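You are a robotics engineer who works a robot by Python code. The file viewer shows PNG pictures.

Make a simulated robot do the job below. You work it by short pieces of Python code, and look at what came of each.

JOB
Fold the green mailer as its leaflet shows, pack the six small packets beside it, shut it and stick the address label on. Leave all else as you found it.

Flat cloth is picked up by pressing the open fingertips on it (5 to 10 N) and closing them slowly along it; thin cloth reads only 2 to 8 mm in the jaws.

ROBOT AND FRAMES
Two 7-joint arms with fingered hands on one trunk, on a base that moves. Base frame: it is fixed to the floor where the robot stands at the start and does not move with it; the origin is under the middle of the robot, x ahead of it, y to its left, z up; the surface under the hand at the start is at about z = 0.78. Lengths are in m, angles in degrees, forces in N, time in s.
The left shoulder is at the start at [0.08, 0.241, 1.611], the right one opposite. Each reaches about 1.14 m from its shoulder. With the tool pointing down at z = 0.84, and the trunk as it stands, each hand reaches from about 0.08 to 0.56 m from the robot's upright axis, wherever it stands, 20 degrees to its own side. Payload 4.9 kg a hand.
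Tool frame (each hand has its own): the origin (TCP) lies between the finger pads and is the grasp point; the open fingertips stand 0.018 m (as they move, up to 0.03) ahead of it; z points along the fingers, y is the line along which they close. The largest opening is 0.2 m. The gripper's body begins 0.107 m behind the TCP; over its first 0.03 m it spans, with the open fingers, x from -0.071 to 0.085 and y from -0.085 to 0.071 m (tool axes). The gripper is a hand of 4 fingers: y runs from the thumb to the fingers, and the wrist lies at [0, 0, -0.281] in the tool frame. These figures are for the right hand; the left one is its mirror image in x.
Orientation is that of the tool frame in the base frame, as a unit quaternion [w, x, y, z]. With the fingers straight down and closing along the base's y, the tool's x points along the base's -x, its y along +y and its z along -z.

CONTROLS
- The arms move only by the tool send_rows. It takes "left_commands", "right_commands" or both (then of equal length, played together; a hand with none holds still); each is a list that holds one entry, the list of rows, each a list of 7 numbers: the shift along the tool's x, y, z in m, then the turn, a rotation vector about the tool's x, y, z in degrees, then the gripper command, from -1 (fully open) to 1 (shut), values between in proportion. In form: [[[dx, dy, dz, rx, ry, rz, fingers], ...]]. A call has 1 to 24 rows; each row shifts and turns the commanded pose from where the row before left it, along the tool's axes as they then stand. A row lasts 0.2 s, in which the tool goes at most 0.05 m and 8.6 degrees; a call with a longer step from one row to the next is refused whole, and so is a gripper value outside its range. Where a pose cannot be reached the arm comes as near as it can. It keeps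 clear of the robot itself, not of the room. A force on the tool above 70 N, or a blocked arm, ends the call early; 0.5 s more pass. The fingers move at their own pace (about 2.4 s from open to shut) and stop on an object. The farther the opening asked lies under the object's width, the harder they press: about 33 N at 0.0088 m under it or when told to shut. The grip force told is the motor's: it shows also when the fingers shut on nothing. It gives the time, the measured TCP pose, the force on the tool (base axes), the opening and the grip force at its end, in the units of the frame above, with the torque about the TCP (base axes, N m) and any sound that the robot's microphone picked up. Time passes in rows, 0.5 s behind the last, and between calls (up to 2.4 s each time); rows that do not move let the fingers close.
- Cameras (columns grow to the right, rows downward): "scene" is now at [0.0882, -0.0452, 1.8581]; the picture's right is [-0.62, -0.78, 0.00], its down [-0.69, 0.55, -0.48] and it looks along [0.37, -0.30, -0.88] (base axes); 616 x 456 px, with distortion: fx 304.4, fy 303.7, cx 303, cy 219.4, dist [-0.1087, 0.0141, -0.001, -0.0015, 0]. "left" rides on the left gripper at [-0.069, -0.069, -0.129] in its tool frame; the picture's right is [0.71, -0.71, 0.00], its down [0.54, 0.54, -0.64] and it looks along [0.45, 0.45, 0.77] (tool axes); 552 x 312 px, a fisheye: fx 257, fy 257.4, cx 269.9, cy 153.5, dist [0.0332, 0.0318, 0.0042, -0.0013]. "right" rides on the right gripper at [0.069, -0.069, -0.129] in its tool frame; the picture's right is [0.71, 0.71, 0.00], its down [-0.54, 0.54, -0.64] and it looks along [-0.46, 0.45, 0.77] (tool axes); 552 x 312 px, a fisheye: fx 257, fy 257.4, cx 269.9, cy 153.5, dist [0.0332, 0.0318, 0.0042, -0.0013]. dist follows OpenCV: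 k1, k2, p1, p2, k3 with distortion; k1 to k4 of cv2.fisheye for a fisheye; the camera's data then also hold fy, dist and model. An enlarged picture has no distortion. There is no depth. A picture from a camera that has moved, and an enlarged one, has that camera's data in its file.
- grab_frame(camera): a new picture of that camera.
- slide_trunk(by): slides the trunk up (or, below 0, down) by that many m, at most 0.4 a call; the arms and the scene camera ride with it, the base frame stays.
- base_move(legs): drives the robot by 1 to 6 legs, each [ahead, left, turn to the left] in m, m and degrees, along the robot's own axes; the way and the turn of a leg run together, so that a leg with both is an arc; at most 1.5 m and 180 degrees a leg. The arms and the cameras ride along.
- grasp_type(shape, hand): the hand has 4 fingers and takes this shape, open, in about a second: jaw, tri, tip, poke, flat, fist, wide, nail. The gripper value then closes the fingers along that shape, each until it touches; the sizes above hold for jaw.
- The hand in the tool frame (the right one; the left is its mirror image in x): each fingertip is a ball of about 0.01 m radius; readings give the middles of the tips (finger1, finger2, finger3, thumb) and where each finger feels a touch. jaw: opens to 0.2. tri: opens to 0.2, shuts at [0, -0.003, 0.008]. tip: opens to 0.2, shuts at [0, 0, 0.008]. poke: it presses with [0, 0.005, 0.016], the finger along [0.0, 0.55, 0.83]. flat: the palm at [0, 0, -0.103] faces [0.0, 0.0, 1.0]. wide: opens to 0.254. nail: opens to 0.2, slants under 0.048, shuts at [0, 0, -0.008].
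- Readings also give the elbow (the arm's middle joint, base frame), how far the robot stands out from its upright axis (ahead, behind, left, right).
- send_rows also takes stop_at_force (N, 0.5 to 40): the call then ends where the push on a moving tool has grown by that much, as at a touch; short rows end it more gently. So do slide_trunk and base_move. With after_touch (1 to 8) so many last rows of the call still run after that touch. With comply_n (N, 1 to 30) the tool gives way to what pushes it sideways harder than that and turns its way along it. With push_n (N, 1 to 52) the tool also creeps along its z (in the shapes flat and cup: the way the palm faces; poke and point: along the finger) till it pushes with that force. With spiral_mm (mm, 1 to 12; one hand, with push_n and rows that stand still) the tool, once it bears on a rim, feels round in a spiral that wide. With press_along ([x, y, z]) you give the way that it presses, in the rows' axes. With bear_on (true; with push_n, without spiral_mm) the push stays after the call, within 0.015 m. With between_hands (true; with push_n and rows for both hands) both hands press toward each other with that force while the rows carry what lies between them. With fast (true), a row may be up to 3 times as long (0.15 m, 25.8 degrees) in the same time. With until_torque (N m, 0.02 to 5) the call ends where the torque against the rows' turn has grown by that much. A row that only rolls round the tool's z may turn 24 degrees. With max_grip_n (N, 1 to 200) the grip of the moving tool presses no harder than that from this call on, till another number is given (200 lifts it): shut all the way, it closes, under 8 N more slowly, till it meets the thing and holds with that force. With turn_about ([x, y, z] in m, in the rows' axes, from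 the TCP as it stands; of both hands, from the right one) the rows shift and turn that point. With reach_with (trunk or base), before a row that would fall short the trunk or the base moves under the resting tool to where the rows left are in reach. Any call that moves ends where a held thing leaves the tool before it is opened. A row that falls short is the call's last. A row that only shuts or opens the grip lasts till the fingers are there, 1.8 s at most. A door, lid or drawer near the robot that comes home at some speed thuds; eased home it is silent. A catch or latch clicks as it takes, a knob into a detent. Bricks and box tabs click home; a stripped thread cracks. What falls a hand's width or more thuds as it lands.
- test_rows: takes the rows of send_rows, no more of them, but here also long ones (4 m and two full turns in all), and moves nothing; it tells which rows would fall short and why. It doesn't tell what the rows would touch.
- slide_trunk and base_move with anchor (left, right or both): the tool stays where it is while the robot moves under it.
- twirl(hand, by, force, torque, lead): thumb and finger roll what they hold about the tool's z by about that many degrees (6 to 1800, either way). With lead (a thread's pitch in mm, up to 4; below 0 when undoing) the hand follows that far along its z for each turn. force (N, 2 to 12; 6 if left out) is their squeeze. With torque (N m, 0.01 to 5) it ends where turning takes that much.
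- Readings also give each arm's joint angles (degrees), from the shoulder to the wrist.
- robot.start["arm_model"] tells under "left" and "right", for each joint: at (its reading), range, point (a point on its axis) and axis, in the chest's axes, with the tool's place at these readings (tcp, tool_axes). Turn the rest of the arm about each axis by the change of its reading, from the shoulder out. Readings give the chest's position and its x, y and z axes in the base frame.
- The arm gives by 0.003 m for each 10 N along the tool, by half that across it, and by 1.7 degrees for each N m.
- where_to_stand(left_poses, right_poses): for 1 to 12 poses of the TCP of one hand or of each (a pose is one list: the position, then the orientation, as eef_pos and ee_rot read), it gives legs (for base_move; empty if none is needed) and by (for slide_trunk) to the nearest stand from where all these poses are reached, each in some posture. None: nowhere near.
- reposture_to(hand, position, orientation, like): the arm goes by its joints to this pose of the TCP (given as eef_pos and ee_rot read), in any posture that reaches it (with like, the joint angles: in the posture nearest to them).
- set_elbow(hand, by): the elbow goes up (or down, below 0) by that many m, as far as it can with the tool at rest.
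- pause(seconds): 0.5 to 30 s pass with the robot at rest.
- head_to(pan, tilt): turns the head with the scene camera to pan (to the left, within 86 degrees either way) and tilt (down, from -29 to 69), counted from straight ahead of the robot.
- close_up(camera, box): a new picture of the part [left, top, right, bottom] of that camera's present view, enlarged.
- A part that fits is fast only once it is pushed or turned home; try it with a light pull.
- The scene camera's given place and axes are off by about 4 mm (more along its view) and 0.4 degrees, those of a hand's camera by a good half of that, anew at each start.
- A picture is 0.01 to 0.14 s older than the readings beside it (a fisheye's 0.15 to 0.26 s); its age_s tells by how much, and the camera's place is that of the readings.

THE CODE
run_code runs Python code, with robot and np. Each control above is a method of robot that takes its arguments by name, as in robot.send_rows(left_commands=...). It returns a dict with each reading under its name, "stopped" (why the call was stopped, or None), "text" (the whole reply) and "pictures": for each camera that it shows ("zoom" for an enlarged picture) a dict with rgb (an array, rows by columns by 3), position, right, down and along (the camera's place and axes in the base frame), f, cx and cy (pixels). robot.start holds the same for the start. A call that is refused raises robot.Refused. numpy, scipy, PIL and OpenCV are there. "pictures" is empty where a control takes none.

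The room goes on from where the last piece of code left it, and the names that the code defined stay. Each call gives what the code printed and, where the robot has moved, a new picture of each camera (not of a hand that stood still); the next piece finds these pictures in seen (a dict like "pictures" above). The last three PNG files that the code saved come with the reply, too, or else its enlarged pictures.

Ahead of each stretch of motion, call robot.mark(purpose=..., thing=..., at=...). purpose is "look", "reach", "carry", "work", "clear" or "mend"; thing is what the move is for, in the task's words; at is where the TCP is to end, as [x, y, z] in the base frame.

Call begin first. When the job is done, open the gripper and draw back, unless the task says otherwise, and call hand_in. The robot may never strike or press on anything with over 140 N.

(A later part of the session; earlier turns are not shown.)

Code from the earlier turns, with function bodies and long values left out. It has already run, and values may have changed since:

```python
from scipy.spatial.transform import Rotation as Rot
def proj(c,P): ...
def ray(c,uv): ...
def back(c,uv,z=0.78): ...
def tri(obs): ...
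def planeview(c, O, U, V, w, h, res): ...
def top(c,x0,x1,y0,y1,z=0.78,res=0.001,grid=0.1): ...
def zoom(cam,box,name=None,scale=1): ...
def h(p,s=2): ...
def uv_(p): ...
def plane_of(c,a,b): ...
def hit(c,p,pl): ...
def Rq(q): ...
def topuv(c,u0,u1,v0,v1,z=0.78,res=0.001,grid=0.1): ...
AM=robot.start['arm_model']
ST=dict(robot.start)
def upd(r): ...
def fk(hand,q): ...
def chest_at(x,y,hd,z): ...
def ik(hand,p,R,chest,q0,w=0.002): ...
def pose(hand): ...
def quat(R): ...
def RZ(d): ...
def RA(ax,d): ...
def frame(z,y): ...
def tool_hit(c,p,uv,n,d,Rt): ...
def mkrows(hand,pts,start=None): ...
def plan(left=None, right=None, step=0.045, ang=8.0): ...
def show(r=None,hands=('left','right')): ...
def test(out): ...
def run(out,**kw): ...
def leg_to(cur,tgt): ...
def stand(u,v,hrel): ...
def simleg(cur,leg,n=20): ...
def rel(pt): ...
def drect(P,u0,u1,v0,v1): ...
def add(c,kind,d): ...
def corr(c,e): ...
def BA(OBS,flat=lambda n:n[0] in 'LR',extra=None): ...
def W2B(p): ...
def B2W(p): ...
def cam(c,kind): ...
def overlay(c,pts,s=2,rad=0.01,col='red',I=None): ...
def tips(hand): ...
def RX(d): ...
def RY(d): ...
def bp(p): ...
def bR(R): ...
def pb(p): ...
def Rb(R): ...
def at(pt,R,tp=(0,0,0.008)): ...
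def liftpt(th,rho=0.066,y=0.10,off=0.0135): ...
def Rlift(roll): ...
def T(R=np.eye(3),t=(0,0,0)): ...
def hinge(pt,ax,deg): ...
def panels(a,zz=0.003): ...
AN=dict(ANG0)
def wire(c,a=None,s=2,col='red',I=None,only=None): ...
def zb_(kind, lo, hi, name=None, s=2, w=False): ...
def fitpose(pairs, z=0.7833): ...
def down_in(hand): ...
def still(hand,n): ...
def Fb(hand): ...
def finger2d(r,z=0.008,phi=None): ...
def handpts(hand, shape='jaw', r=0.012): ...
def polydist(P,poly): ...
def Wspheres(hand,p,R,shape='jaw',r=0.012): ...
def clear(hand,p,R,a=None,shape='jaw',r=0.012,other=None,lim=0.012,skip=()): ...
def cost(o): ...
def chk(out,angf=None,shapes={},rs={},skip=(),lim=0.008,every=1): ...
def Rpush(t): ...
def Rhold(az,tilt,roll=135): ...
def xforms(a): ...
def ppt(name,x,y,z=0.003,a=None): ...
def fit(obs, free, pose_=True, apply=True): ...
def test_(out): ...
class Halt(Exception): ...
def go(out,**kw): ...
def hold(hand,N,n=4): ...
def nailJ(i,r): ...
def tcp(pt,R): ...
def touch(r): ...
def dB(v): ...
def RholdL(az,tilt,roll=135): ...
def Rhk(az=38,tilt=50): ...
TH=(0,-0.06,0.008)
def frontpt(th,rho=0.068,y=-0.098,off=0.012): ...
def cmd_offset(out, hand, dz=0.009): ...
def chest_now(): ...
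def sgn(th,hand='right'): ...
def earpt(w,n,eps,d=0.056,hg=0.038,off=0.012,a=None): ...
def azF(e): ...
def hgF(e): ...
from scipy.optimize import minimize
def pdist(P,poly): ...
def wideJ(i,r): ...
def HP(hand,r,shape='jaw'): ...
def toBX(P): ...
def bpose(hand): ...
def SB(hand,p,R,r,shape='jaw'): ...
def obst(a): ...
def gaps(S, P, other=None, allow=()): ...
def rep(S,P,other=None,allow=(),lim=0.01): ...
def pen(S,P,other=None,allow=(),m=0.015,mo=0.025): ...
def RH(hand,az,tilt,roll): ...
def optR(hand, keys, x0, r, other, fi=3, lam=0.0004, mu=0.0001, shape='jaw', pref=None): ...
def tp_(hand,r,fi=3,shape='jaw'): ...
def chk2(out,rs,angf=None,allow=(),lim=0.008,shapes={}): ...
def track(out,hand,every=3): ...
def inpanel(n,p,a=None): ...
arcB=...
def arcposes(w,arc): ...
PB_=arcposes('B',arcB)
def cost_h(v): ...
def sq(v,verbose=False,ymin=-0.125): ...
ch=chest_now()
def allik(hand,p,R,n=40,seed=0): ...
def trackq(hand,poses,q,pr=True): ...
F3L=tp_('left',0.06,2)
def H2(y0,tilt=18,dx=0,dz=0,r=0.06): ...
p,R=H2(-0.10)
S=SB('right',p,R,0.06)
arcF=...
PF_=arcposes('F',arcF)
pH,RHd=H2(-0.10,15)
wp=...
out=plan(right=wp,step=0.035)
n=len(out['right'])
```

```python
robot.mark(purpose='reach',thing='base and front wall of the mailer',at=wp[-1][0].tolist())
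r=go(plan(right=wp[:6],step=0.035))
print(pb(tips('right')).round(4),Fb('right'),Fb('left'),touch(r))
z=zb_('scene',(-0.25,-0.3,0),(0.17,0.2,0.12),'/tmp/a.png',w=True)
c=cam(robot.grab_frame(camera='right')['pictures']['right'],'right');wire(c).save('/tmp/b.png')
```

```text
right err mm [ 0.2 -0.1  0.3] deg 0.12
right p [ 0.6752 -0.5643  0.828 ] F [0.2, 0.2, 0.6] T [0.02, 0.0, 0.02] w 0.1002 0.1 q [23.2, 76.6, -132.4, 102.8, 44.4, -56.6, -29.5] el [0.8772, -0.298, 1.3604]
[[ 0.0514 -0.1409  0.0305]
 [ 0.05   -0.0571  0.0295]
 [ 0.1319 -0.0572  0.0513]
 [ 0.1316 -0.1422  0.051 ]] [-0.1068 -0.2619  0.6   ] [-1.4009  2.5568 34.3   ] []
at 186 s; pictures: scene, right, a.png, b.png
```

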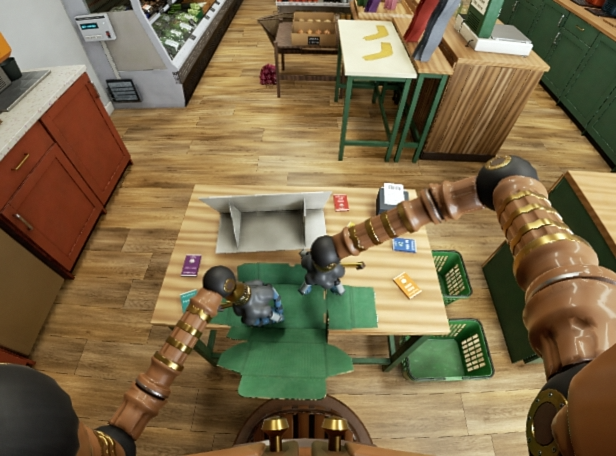

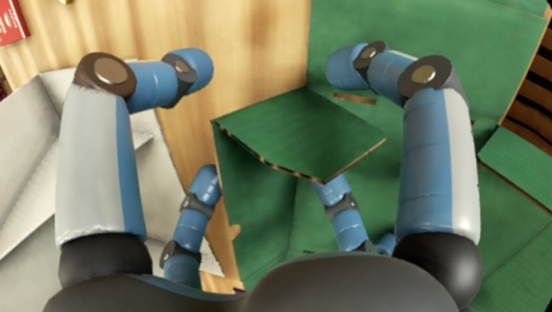

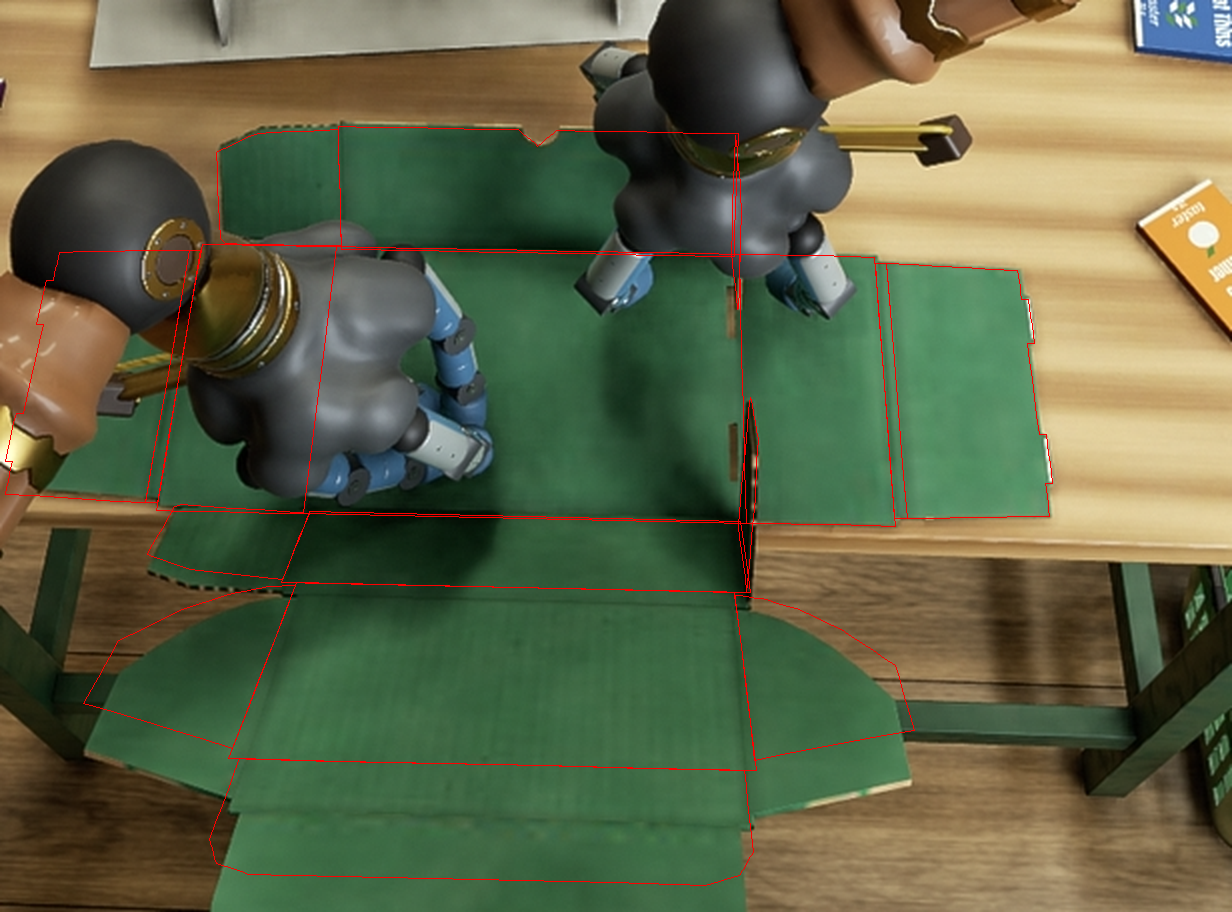

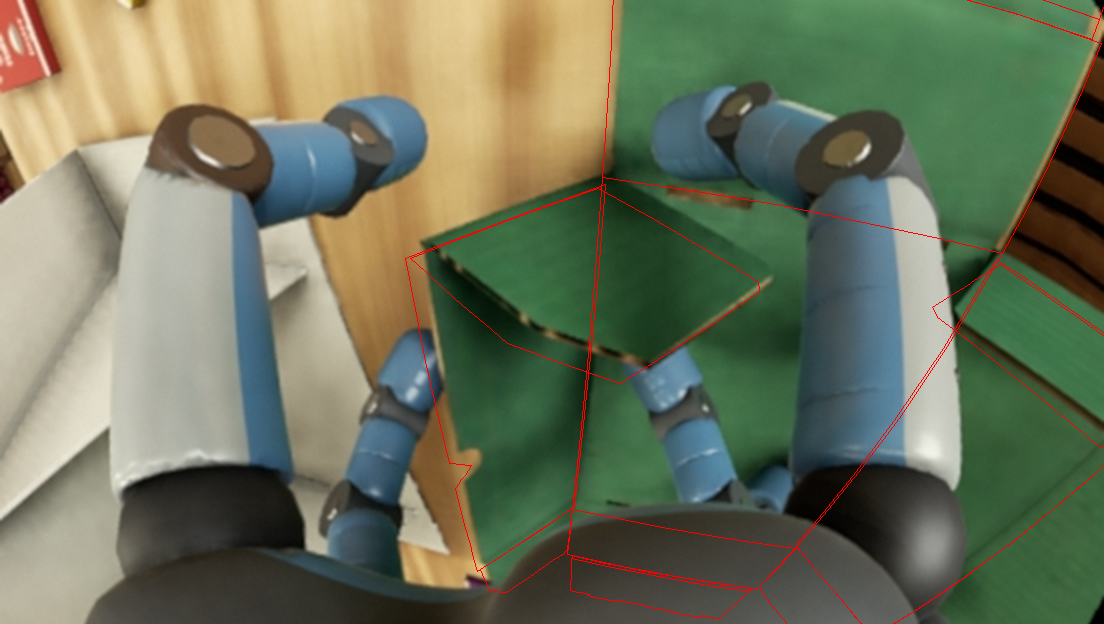

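```python
AN['B']=41
robot.mark(purpose='work',thing='front wall of the mailer',at=wp[-1][0].tolist())
r=go(plan(right=[tcp(pH+[0.02,0,0.008],RHd),tcp(pH+[0.001,0,0.004],RHd)],step=0.012),stop_at_force=6)
print(pb(tips('right')).round(4),Fb('right'),Fb('left'),touch(r))
r=hold('right',14,4)
print(pb(tips('right')).round(4),Fb('right'),Fb('left'),touch(r))
AN['F']=89
z=zb_('scene',(-0.25,-0.3,0),(0.17,0.2,0.12),'/tmp/a.png',w=True)
c=cam(robot.grab_frame(camera='right')['pictures']['right'],'right');wire(c).save('/tmp/b.png')
```

```text
right err mm [1.2 0.2 0.6] deg 0.32
right p [ 0.7121 -0.5791  0.8163] F [-0.9, 0.3, 0.0] T [-0.04, -0.02, -0.04] w 0.1002 0.0 q [24.2, 74.3, -133.9, 106.2, 39.6, -59.4, -25.4] el [0.8909, -0.2951, 1.3401]
  > right_touch: [-, -, [-0.0742, 0.0064, -0.0322], -]
[[ 0.0117 -0.1415  0.0186]
 [ 0.0103 -0.0577  0.0178]
 [ 0.0921 -0.0578  0.0398]
 [ 0.0919 -0.1429  0.0393]] [0.9459 0.0724 0.    ] [-0.9693  2.3044 35.2   ] ['right_touch: [-, -, [-0.0742, 0.0064, -0.0322], -]']
right err mm [-0.4 -1.3 -3.7] deg 0.99
right p [ 0.7117 -0.5804  0.8126] F [0.2, 1.0, 15.3] T [-0.16, -0.57, -0.05] w 0.1001 0.1 q [23.9, 74.0, -133.8, 105.2, 40.9, -58.7, -26.4] el [0.8874, -0.2966, 1.3376]
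  > right_touch: [[0.0583, 0.0041, 0.0195], [0.0057, 0.0577, 0.019], [-0.074, 0.007, -0.0379], -]
hold tips [[0.0116, -0.1431, 0.0158], [0.0117, -0.0581, 0.0163], [0.0918, -0.0574, 0.0351], [0.0918, -0.1416, 0.0351]]
[[ 0.0116 -0.1431  0.0158]
 [ 0.0117 -0.0581  0.0163]
 [ 0.0918 -0.0574  0.0351]
 [ 0.0918 -0.1416  0.0351]] [ 0.2034 -0.9993 15.3   ] [-1.338   2.1493 35.3   ] ['right_touch: [[0.0583, 0.0041, 0.0195], [0.0057, 0.0577, 0.019], [-0.074, 0.007, -0.0379], -]']
at 190 s; pictures: scene, right, a.png, b.png
```

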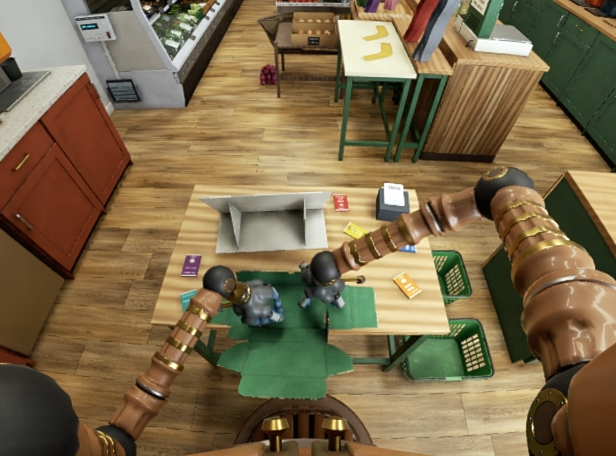

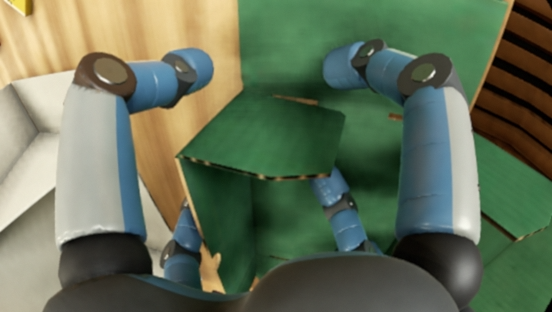

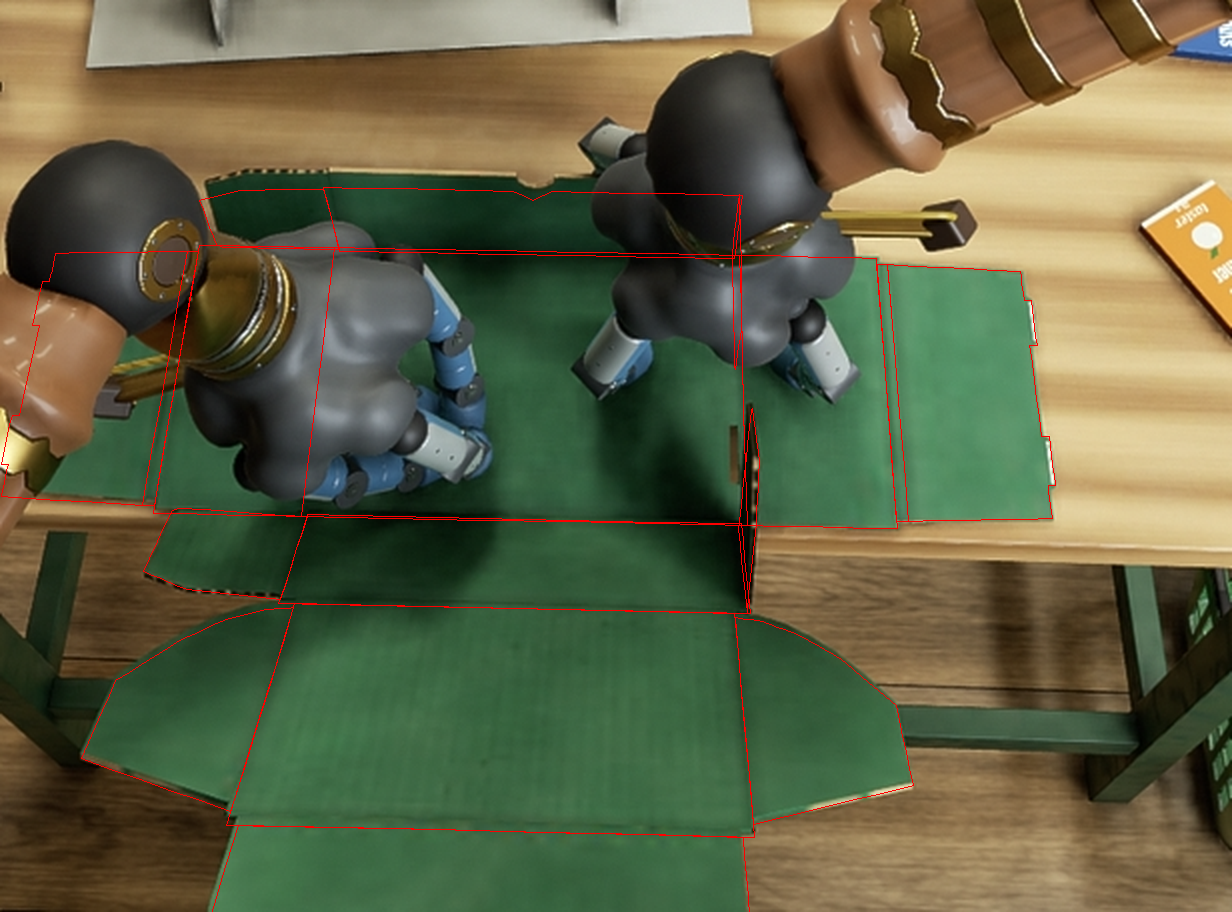

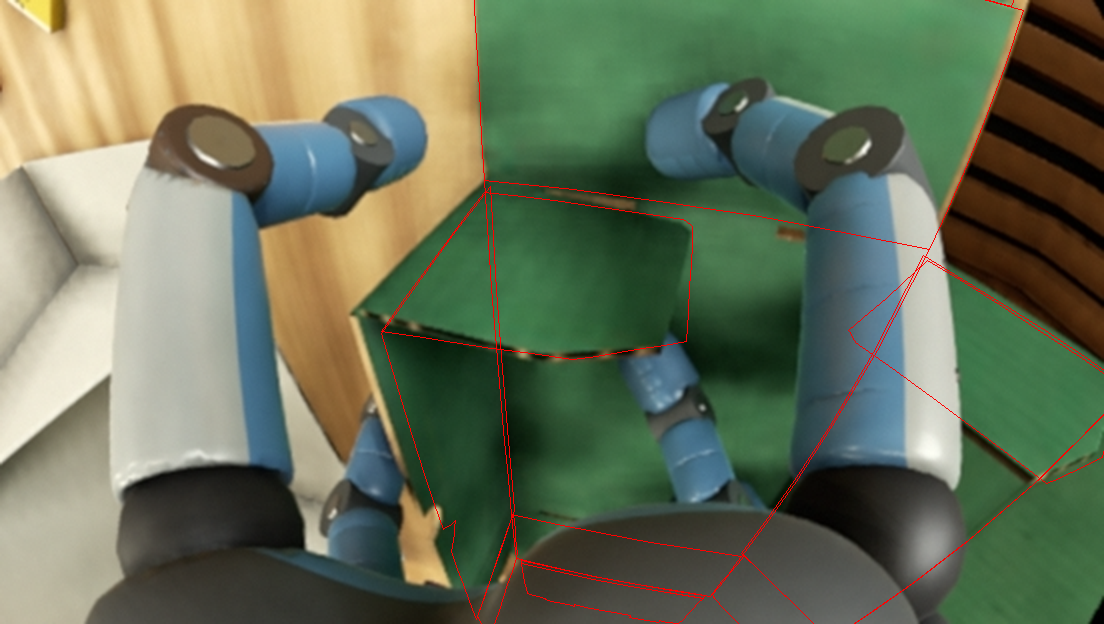

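```python
fit([(z,h((330,170)),'F',(0.155,0.1155,0.0015)),(c,h((353,314)),'F',(0.155,-0.1155,0.0015))],['F'],pose_=False)
ch=chest_now()
pL,RL=bpose('left')
def jpath(hand,qa,qb,r=0.06,n=10,P=None,other=None):
    P=P or obst(AN)
    for t in np.linspace(0,1,n+1):
        q=qa+(qb-qa)*t;a,b,pts=fk(hand,q);p=pb(ch[0]+ch[1]@a);R=Rb(ch[1]@b)
        print(round(t,1),p.round(3),'z',R[:,2].round(2),'el',pb(ch[0]+ch[1]@pts[3]).round(2),rep(SB(hand,p,R,r),P,other,lim=0.04))
Rs=SB('right',*bpose('right'),0.06)
for A,Bq in[(tcp(pL+[0.0,0.07,0.13],RL),at((0.085,0.25,0.10),RholdL(0,55,45),F3L))]:
    qa=ik('left',*A,ch,np.array(ST['left_joint angles'],float))[0];qb=ik('left',*Bq,ch,np.array([70,48,-102,70,115,-78,-59.]))[0]
    print(qa.round(0),qb.round(0));jpath('left',qa,qb,other=Rs)
```

```text
pose [-0.0455  0.0331 -1.9661] {'F': 82.3} res mm [2.4 2.9]
[ -70.  -21.   61.  125.   43. -101. -105.] [  84.   52. -107.   89.  108.  -70.  -48.]
0.0 [-0.038  0.119  0.154] z [ 0.06 -0.42 -0.9 ] el [-0.44  0.34  0.28] {}
0.1 [-0.05   0.007  0.162] z [-0.   -0.65 -0.76] el [-0.44  0.27  0.27] {'other': (13, 'f3')}
0.2 [-0.03  -0.088  0.211] z [-0.02 -0.81 -0.59] el [-0.42  0.22  0.26] {'other': (-20, 'th')}
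0.3 [ 0.009 -0.151  0.28 ] z [-0.02 -0.91 -0.42] el [-0.37  0.18  0.26] {'other': (-6, 'f1')}
0.4 [ 0.051 -0.18   0.347] z [-0.02 -0.95 -0.31] el [-0.31  0.18  0.27] {'other': (-28, 'f1')}
0.5 [ 0.088 -0.179  0.392] z [-0.04 -0.96 -0.27] el [-0.26  0.2   0.29] {'other': (18, 'f1')}
0.6 [ 0.118 -0.152  0.404] z [-0.05 -0.96 -0.28] el [-0.22  0.25  0.31] {}
0.7 [ 0.14  -0.097  0.377] z [-0.05 -0.94 -0.35] el [-0.21  0.32  0.33] {}
0.8 [ 0.145 -0.013  0.316] z [-0.04 -0.9  -0.43] el [-0.22  0.4   0.36] {'leaf0': (37, 'f3')}
0.9 [0.119 0.101 0.232] z [-0.02 -0.86 -0.51] el [-0.27  0.47  0.39] {'leaf0': (33, 'body')}
1.0 [0.043 0.232 0.139] z [-0.   -0.82 -0.57] el [-0.35  0.53  0.42] {}
at 190 s; pictures: none, as the robot has not moved
```

```python
AN['F']=82.3
def jposes(hand,qa,qb,n=8):
    o=[]
    for t in np.linspace(0,1,n+1):
        a,b,pts=fk(hand,qa+(qb-qa)*t);o.append((pb(ch[0]+ch[1]@a),Rb(ch[1]@b)))
    return o
A=tcp(pL+[0.0,0.08,0.12],RL);Bq=at((0.085,0.24,0.09),RholdL(0,55,45),F3L)
qa=ik('left',*A,ch,np.array(ST['left_joint angles'],float))[0];qb=ik('left',*Bq,ch,np.array([70,48,-102,70,115,-78,-59.]))[0]
def cM(q):
    ps=jposes('left',qa,q)+jposes('left',q,qb)[1:];P=np.array([p for p,R in ps])
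    L=np.linalg.norm(np.diff(P,axis=0),axis=1).sum();Ro=sum(Rot.from_matrix(ps[i][1].T@ps[i+1][1]).magnitude() for i in range(len(ps)-1))
    return L+0.1*Ro+50*(np.maximum(0,0.11-P[:,1])**2).sum()+50*(np.maximum(0,0.125-P[:,2])**2).sum()+50*(np.maximum(0,P[:,0]-0.09)**2).sum()+50*(np.maximum(0,-0.07-P[:,0])**2).sum()
rg=np.array(AM['left']['range'])
for q0 in([85,5,-95,115,60,-95,-90],[60,10,-60,110,70,-90,-80]):
    s=minimize(cM,q0,method='L-BFGS-B',bounds=list(zip(rg[:,0]+6,rg[:,1]-6)),options=dict(eps=0.2,maxiter=60));print(s.fun,s.x.round(0))
qM=s.x;jpath('left',qa,qM,other=Rs,n=6);jpath('left',qM,qb,other=Rs,n=6)
```

```text
0.7628255933519618 [  90.   -3.  -56.  113.   43. -109. -107.]
0.7628284638892595 [  90.   -3.  -56.  113.   43. -109. -107.]
0.0 [-0.038  0.129  0.144] z [ 0.06 -0.42 -0.9 ] el [-0.44  0.35  0.29] {}
0.2 [-0.076  0.121  0.114] z [ 0.02 -0.51 -0.86] el [-0.49  0.29  0.27] {'B': (34, 'f1'), 'lid': (36, 'f1'), 'eBL': (27, 'f1'), 'dL': (20, 'f1')}
0.3 [-0.076  0.102  0.11 ] z [ 0.04 -0.59 -0.8 ] el [-0.5   0.23  0.27] {'B': (23, 'f1'), 'lid': (18, 'f1'), 'eBL': (25, 'f1'), 'dL': (17, 'f1')}
0.5 [-0.044  0.099  0.124] z [ 0.12 -0.65 -0.75] el [-0.47  0.18  0.26] {}
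0.7 [-0.001  0.128  0.144] z [ 0.21 -0.66 -0.72] el [-0.44  0.16  0.26] {}
0.8 [0.032 0.188 0.161] z [ 0.3  -0.64 -0.71] el [-0.4   0.17  0.26] {}
1.0 [0.038 0.267 0.166] z [ 0.35 -0.58 -0.74] el [-0.38  0.19  0.26] {}
0.0 [0.038 0.267 0.166] z [ 0.35 -0.58 -0.74] el [-0.38  0.19  0.26] {}
0.2 [0.076 0.241 0.185] z [ 0.33 -0.65 -0.69] el [-0.38  0.26  0.26] {}
0.3 [0.092 0.21  0.193] z [ 0.26 -0.72 -0.65] el [-0.38  0.32  0.28] {}
0.5 [0.09  0.187 0.189] z [ 0.18 -0.77 -0.61] el [-0.37  0.38  0.3 ] {}
0.7 [0.077 0.178 0.175] z [ 0.09 -0.81 -0.58] el [-0.36  0.44  0.33] {}
0.8 [0.059 0.189 0.154] z [ 0.03 -0.82 -0.57] el [-0.35  0.49  0.37] {}
1.0 [0.043 0.222 0.129] z [-0.   -0.82 -0.57] el [-0.34  0.53  0.42] {}
at 190 s; pictures: none, as the robot has not moved
```

```python
A=tcp(pL+[0.02,0.085,0.15],RL)
robot.mark(purpose='reach',thing='front left ear of the mailer',at=Bq[0].tolist())
o=plan(left=[(*tcp(pL+[0.005,0.02,0.07],RL),0.0),(*A,0.0)],step=0.04)
chk2(o,{'left':0.03,'right':0.06},lim=0.012)
r=go(o);ch=chest_now()
qa=np.array(ST['left_joint angles'],float);qb=ik('left',*Bq,ch,np.array([70,48,-102,70,115,-78,-59.]))[0]
s=minimize(cM,qM,method='L-BFGS-B',bounds=list(zip(rg[:,0]+10,rg[:,1]-10)),options=dict(eps=0.2,maxiter=60));qM=s.x;print(qM.round(0))
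jpath('left',qa,qM,other=Rs,n=6);jpath('left',qM,qb,other=Rs,n=6)
P_=np.array([p for p,R in jposes('left',qa,qM)+jposes('left',qM,qb)])
assert P_[:,1].min()>0.085 and P_[:,2].min()>0.115 and P_[:,0].max()<0.115
a_,b_,_=fk('left',qM);M=(ch[0]+ch[1]@a_,ch[1]@b_)
r=upd(robot.reposture_to(hand='left',position=M[0].tolist(),orientation=list(map(float,quat(M[1]))),like=qM.tolist()));show(r)
```

```text
left err mm [  2.8   0.9 -14. ] deg 0.6
left p [ 0.6857 -0.8204  0.9402] F [0.0, -0.2, 0.0] T [0.03, -0.03, -0.01] w 0.0998 0.0 q [-71.9, -18.8, 67.0, 123.4, 43.1, -104.4, -108.1] el [0.9795, -1.1529, 1.0617]
  > right_touch: [[0.0599, 0.006, 0.0199], [0.0059, 0.0584, 0.0202], [-0.0746, 0.0068, -0.0348], -]
[  97.   -2.  -65.  107.   46. -105. -102.]
0.0 [-0.022  0.133  0.16 ] z [ 0.05 -0.42 -0.91] el [-0.42  0.33  0.28] {}
0.2 [-0.059  0.124  0.123] z [ 0.01 -0.51 -0.86] el [-0.46  0.28  0.27] {'dL': (39, 'f1')}
0.3 [-0.059  0.104  0.112] z [ 0.03 -0.61 -0.79] el [-0.47  0.22  0.26] {'B': (32, 'f1'), 'lid': (31, 'f1'), 'eBL': (32, 'f1'), 'dL': (30, 'f1')}
0.5 [-0.027  0.098  0.12 ] z [ 0.11 -0.67 -0.73] el [-0.45  0.18  0.26] {}
0.7 [0.017 0.122 0.134] z [ 0.2  -0.69 -0.69] el [-0.42  0.17  0.26] {}
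0.8 [0.05  0.176 0.144] z [ 0.28 -0.68 -0.68] el [-0.39  0.18  0.26] {'eFL': (40, 'th')}
1.0 [0.059 0.247 0.14 ] z [ 0.34 -0.63 -0.69] el [-0.38  0.2   0.26] {}
0.0 [0.059 0.247 0.14 ] z [ 0.34 -0.63 -0.69] el [-0.38  0.2   0.26] {}
0.2 [0.081 0.228 0.155] z [ 0.31 -0.69 -0.66] el [-0.38  0.26  0.26] {}
0.3 [0.087 0.206 0.161] z [ 0.24 -0.74 -0.63] el [-0.38  0.32  0.28] {}
0.5 [0.082 0.19  0.16 ] z [ 0.17 -0.78 -0.6 ] el [-0.38  0.38  0.3 ] {}
0.7 [0.069 0.186 0.153] z [ 0.09 -0.81 -0.58] el [-0.37  0.44  0.33] {}
0.8 [0.054 0.196 0.142] z [ 0.03 -0.82 -0.57] el [-0.36  0.49  0.37] {}
1.0 [0.043 0.222 0.129] z [-0.   -0.82 -0.57] el [-0.34  0.53  0.42] {}
Traceback (most recent call last):
  File "code100", line 10, in <module>
    assert P_[:,1].min()>0.085 and P_[:,2].min()>0.115 and P_[:,0].max()<0.115
           ^^^^^^^^^^^^^^^^^^^^^^^^^^^^^^^^^^^^^^^^^^^^^^^^^^^^^^^^^^^^^^^^^^^
AssertionError
at 191 s; pictures: scene, left
```

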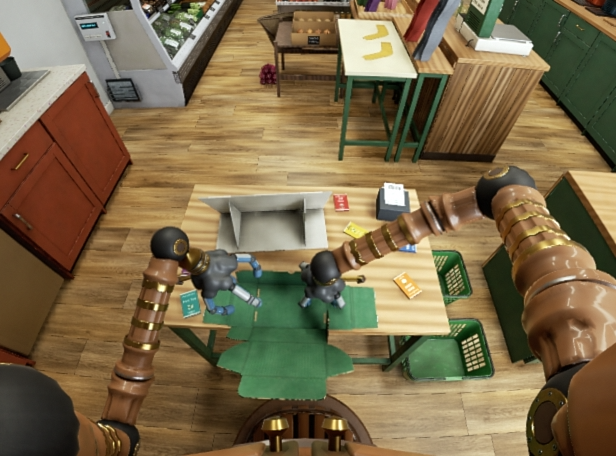

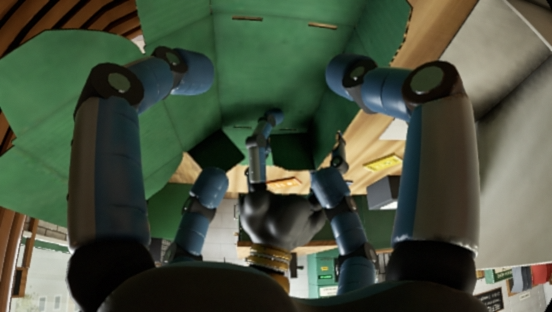

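```python
a_,b_,_=fk('left',qM);M=(ch[0]+ch[1]@a_,ch[1]@b_)
r=upd(robot.reposture_to(hand='left',position=M[0].tolist(),orientation=list(map(float,quat(M[1]))),like=qM.tolist()));show(r)
q1=np.array(ST['left_joint angles']);assert q1[0]>60
r=upd(robot.reposture_to(hand='left',position=Bq[0].tolist(),orientation=list(map(float,quat(Bq[1]))),like=qb.tolist()));show(r)
print(pb(tips('left')).round(4),Fb('right'))
z=zb_('scene',(-0.25,-0.2,0),(0.17,0.3,0.12),'/tmp/a.png',w=True)
c=cam(robot.grab_frame(camera='left')['pictures']['left'],'left');wire(c).save('/tmp/b.png')
```

```text
left p [ 0.5687 -0.8959  0.9205] F [0.2, -0.3, 0.1] T [-0.01, -0.02, 0.03] w 0.0998 0.2 q [88.7, -2.0, -56.1, 107.2, 46.6, -105.1, -102.9] el [0.9901, -1.0213, 1.0392]
right p [ 0.7112 -0.5791  0.8142] F [-1.6, 1.7, 12.0] T [-0.14, -0.46, 0.09] w 0.1002 0.1 q [24.0, 74.2, -133.8, 105.6, 40.7, -58.9, -26.3] el [0.8849, -0.2974, 1.3391]
  > right_touch: [[0.06, 0.0059, 0.0193], [0.0068, 0.0604, 0.0178], [-0.0743, 0.0065, -0.0356], -]
left p [ 0.5944 -0.8786  0.9095] F [-0.4, 1.1, 0.3] T [0.01, -0.01, -0.03] w 0.0998 0.0 q [85.2, 49.1, -106.0, 89.8, 104.7, -71.7, -47.4] el [0.8456, -1.3045, 1.1847]
right p [ 0.7101 -0.5807  0.8138] F [-1.1, 2.5, 13.5] T [-0.15, -0.48, 0.04] w 0.1009 0.1 q [24.1, 74.2, -133.8, 105.7, 40.7, -58.9, -26.3] el [0.8894, -0.2967, 1.3391]
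  > right_touch: [[0.0599, 0.0059, 0.0181], [0.0061, 0.0604, 0.0196], [-0.0739, 0.0064, -0.0364], -]
[[-0.0009  0.1901  0.1595]
 [ 0.0842  0.1904  0.1597]
 [ 0.0853  0.2386  0.0902]
 [-0.0004  0.2387  0.0905]] [ 1.9833 -1.8779 13.5   ]
at 206 s; pictures: scene, left, a.png, b.png
```

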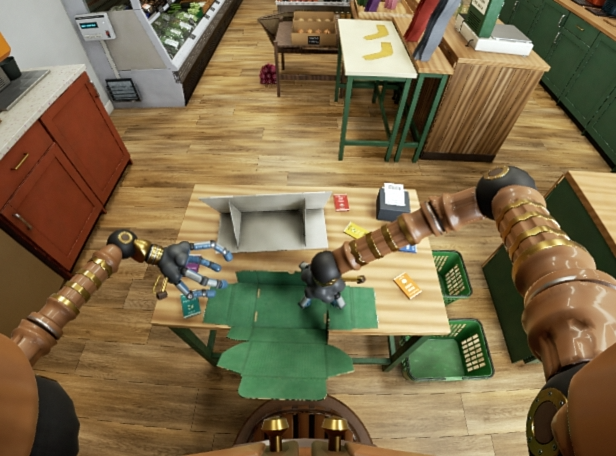

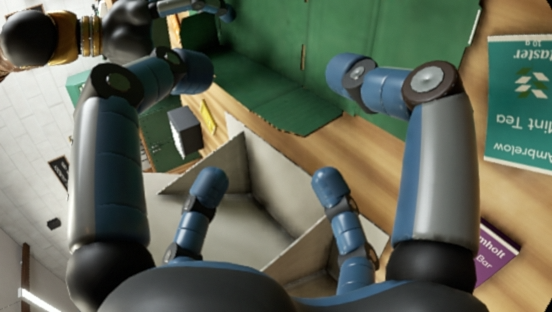

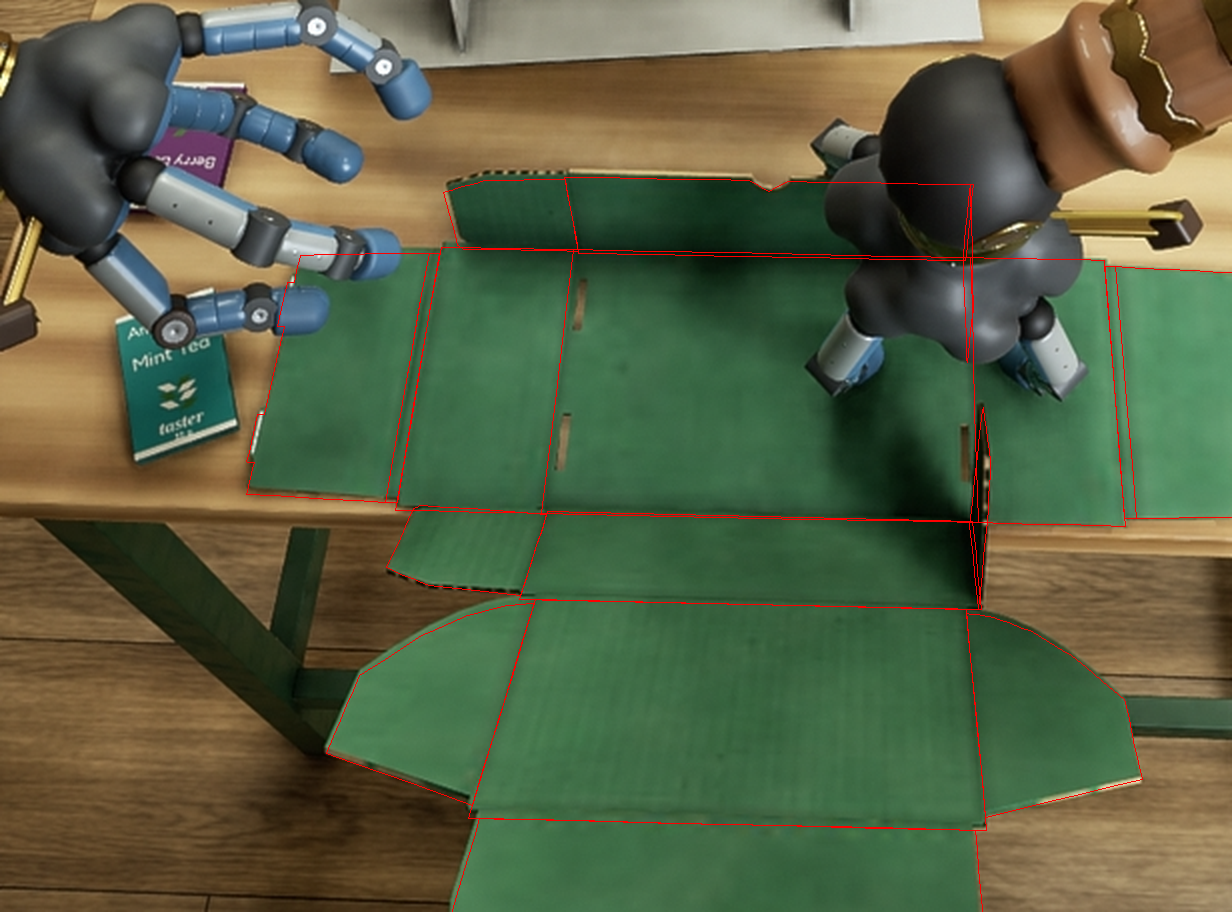

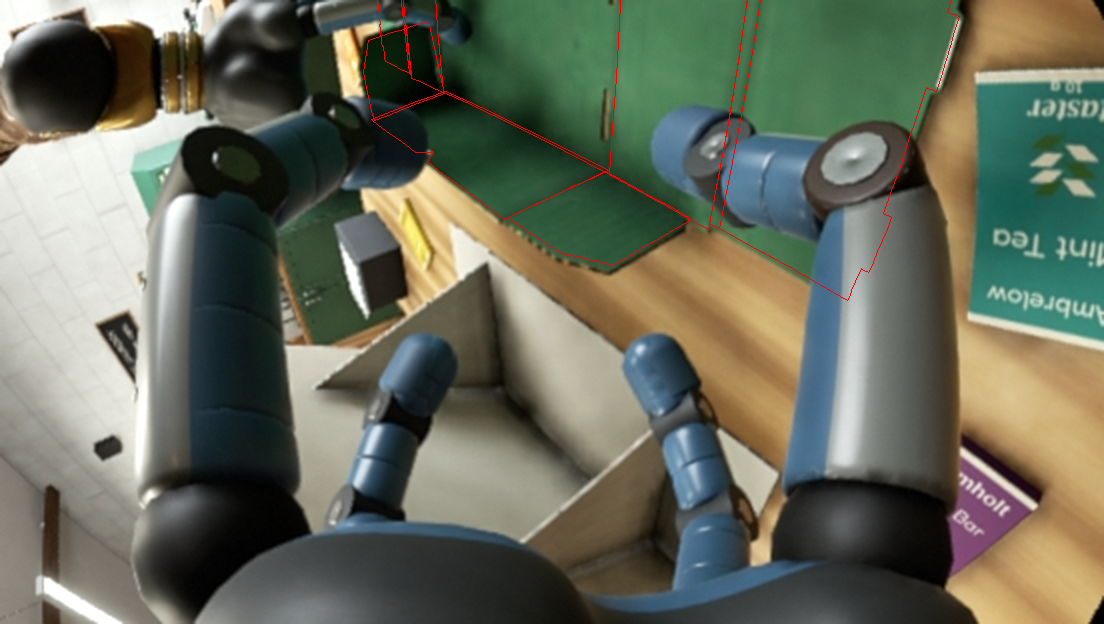

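```python
ch=chest_now()
arcF=[(82,0,0.056,0.042,(4,61,42)),(86,22,0.056,0.04,(3,61,40)),(87,45,0.055,0.04,(1,60,38)),(86,70,0.055,0.04,(-2,58,37)),(84,95,0.055,0.04,(-5,56,36)),(82,120,0.055,0.041,(-9,54,35)),(82,140,0.055,0.042,(-13,53,35)),(82,158,0.055,0.043,(-16,52,35)),(82,173,0.055,0.044,(-18,51,35))]
PF_=arcposes('F',arcF)
wp=[at((0.104,0.203,0.052),RholdL(3,60,43),F3L)]+[at(p,R,F3L) for p,R,a in PF_]
out=plan(left=wp,step=0.026);n=len(out['left']);print(n)
chk2(out,{'left':0.06,'right':0.06},lambda i:PF_[max(0,i-(n-len(PF_)))][2],allow=[('eFL',2),('F',2)],lim=0.012)
print(min((SB('left',pb(p),Rb(R),0.06)[:,2]-HP('left',0.06)[:,3]).min() for p,R,g in out['left']))
robot.mark(purpose='work',thing='front left ear of the mailer',at=wp[-1][0].tolist())
r=go(out)
print(pb(tips('left')).round(4),Fb('left'),Fb('right'),touch(r))
AN['eFL']=173
z=zb_('scene',(-0.25,-0.2,0),(0.17,0.3,0.12),'/tmp/a.png',w=True)
c=cam(robot.grab_frame(camera='left')['pictures']['left'],'left');wire(c).save('/tmp/b.png')
print(inpanel('F',pb(tips('left'))[2]))
```

```text
14
3 [('left', {'eFL': (7, 'f3')})]
4 [('left', {'eFL': (0, 'f3')})]
6 [('left', {'eFL': (1, 'f3')})]
7 [('left', {'eFL': (-9, 'f3')})]
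8 [('left', {'eFL': (-2, 'f3')})]
9 [('left', {'eFL': (10, 'f3')})]
13 [('left', {'F': (11, 'f3'), 'eFL': (7, 'f3')})]
0.02964283547370505
left err mm [-3.4  0.3  0.7] deg 0.51
left p [ 0.6673 -0.7012  0.8716] F [2.0, -1.0, -0.7] T [-0.08, -0.13, 0.08] w 0.099 0.0 q [87.9, 38.6, -121.2, 105.7, 71.7, -47.0, 0.9] el [0.8884, -1.2517, 1.1285]
  > left_touch: [-, -, [0.0661, 0.0048, 0.013], -]
  > right_touch: [[0.0597, 0.0058, 0.0189], [0.0061, 0.0597, 0.0189], [-0.0749, 0.006, -0.0347], -]
[[ 0.0226 -0.0171  0.1246]
 [ 0.0988  0.0189  0.1131]
 [ 0.0653  0.0623  0.0483]
 [-0.0079  0.0281  0.0603]] [-2.2313  0.1463 -0.7   ] [ 3.2547 -0.2583 14.5   ] ['left_touch: [-, -, [0.0661, 0.0048, 0.013], -]', 'right_touch: [[0.0597, 0.0058, 0.0189], [0.0061, 0.0597, 0.0189], [-0.0749, 0.006, -0.0347], -]']
[0.1222 0.0623 0.0198]
at 209 s; pictures: scene, left, a.png, b.png
```

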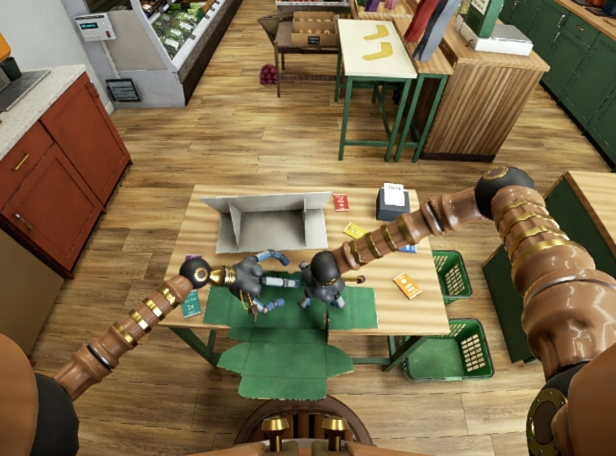

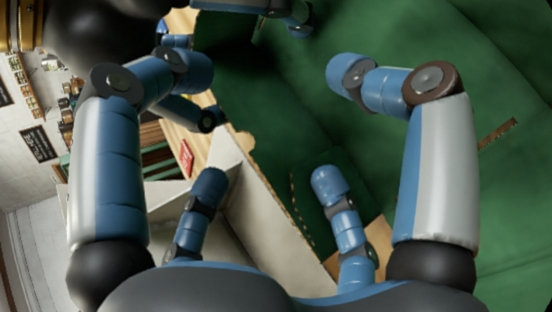

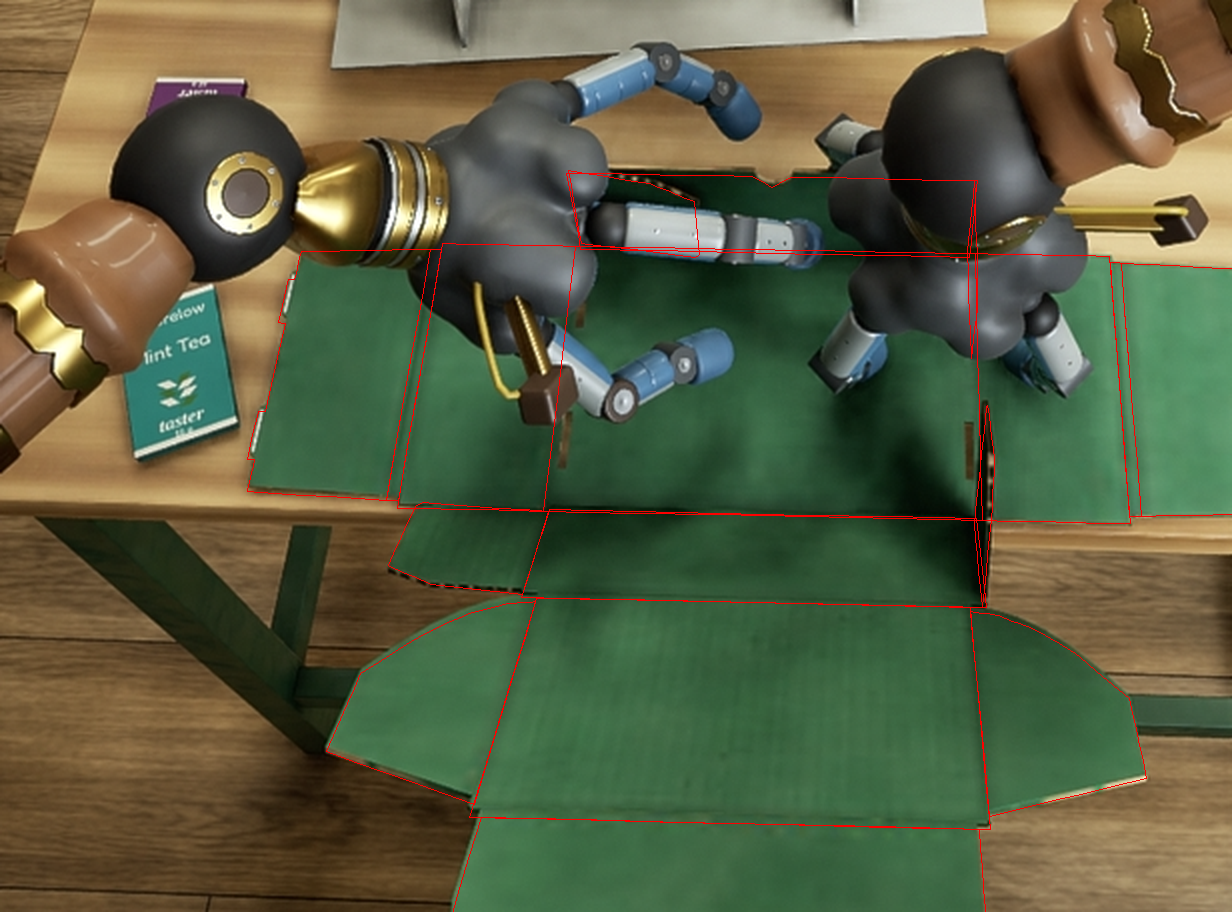

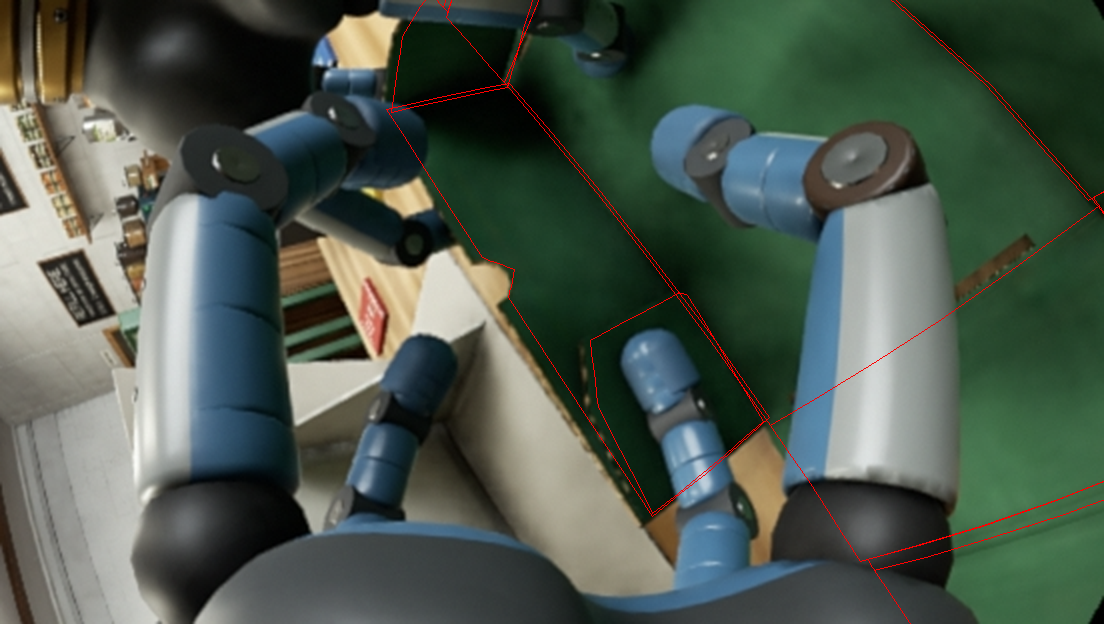

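```python
ch=chest_now();AN['eFL']=87
arcB=[(41,0,0.056,0.04,(-12,63,55)),(48,20,0.056,0.04,(-10,62,55)),(56,45,0.055,0.04,(-8,61,56)),(59,70,0.054,0.039,(-5,58,58)),(59,95,0.054,0.038,(-2,56,60)),(58,120,0.055,0.036,(3,53,62)),(54,142,0.056,0.033,(6,50,62)),(47,158,0.056,0.029,(10,48,63)),(38,172,0.055,0.026,(13,47,65))]
PB_=arcposes('B',arcB)
wp=[at((0.04,0.08,0.052),RholdL(-14,53,37),F3L),at((0.025,0.115,0.056),RholdL(-10,56,42),F3L),at((0.005,0.17,0.058),RholdL(-10,59,48),F3L),at((-0.112,0.208,0.026),RholdL(-11,63,55),TH),at(PB_[0][0],PB_[0][1],TH)]
out=plan(left=wp,step=0.035);n=len(out['left']);print(n)
chk2(out,{'left':0.06,'right':0.06},lambda i:dict(AN,eFL=[155,130,100,87][min(i,3)]),allow=[('eFL',2),('eBL',3)],lim=0.012)
track(out,'left');print(test_(out)['text'][:100])
```

```text
10
0 [('left', {'eFL': (10, 'f3')})]
1 [('left', {'eFL': (8, 'f3')})]
2 [('left', {'eFL': (2, 'f3')})]
3 [('left', {'eFL': (7, 'f3')})]
6 [('left', {'eBL': (11, 'th')})]
9 [('left', {'eBL': (6, 'th')})]
0 [  89.   40. -122.  106.   76.  -47.   -5.] err 0.0 0.0 elbow [-0.38  0.46  0.35]
3 [  96.   43. -124.  104.   91.  -52.  -29.] err 0.0 0.0 elbow [-0.41  0.49  0.37]
6 [ 107.   46. -126.   99.  103.  -59.  -56.] err 0.0 0.0 elbow [-0.48  0.49  0.38]
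9 [ 107.   48. -133.   98.  110.  -53.  -66.] err 0.0 0.0 elbow [-0.48  0.5   0.39]
every row is in reach
left fingertips at the last pose, as now bent (base frame): [[0.782, -0.86, 0.
at 209 s; pictures: scene
```

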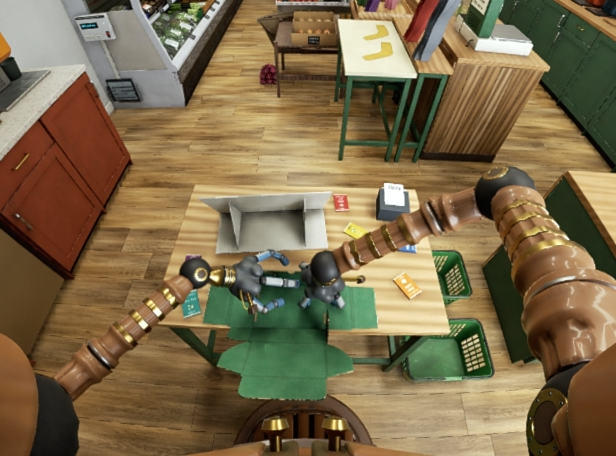

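```python
arcB[0]=(41,0,0.056,0.04,(-6,64,55));arcB[1]=(48,20,0.056,0.04,(-6,63,55));arcB[2]=(56,45,0.055,0.04,(-6,61,56));PB_=arcposes('B',arcB)
wp=[at((0.04,0.08,0.052),RholdL(-14,53,37),F3L),at((0.025,0.115,0.056),RholdL(-10,56,42),F3L),at((0.005,0.185,0.056),RholdL(-7,59,48),F3L),at((-0.114,0.21,0.024),RholdL(-5,63,55),TH),at(PB_[0][0],PB_[0][1],TH)]
out=plan(left=wp,step=0.035)
chk2(out,{'left':0.06,'right':0.06},lambda i:dict(AN,eFL=[155,130,100,87][min(i,3)]),allow=[('eFL',2),('eBL',3)],lim=0.01)
robot.mark(purpose='reach',thing='back left ear of the mailer',at=wp[-1][0].tolist())
r=go(out)
print(pb(tips('left')).round(4),Fb('left'),Fb('right'),touch(r))
z=zb_('scene',(-0.25,-0.2,0),(0.17,0.3,0.12),'/tmp/a.png',w=True)
c=cam(robot.grab_frame(camera='left')['pictures']['left'],'left');wire(c).save('/tmp/b.png')
```

```text
0 [('left', {'eFL': (10, 'f3')})]
1 [('left', {'eFL': (8, 'f3')})]
2 [('left', {'eFL': (2, 'f3')})]
3 [('left', {'eFL': (7, 'f3')})]
10 [('left', {'eBL': (5, 'th')})]
left err mm [ 1.1 -0.8 -1.5] deg 0.49
left p [ 0.7321 -0.8715  0.8434] F [-0.7, 0.0, -0.1] T [-0.02, 0.0, -0.03] w 0.0998 0.1 q [99.0, 51.9, -132.5, 95.5, 117.9, -53.2, -72.0] el [0.9224, -1.347, 1.1903]
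  > right_touch: [[0.0595, 0.0058, 0.0189], [0.0057, 0.0599, 0.0194], [-0.0742, 0.0068, -0.0363], -]
[[-0.1293  0.1335  0.0902]
 [-0.0454  0.1363  0.1042]
 [-0.0337  0.1741  0.0296]
 [-0.1177  0.1718  0.0159]] [ 0.6452  0.2714 -0.1   ] [ 0.0285 -1.6153 13.5   ] ['right_touch: [[0.0595, 0.0058, 0.0189], [0.0057, 0.0599, 0.0194], [-0.0742, 0.0068, -0.0363], -]']
at 212 s; pictures: scene, left, a.png, b.png
```

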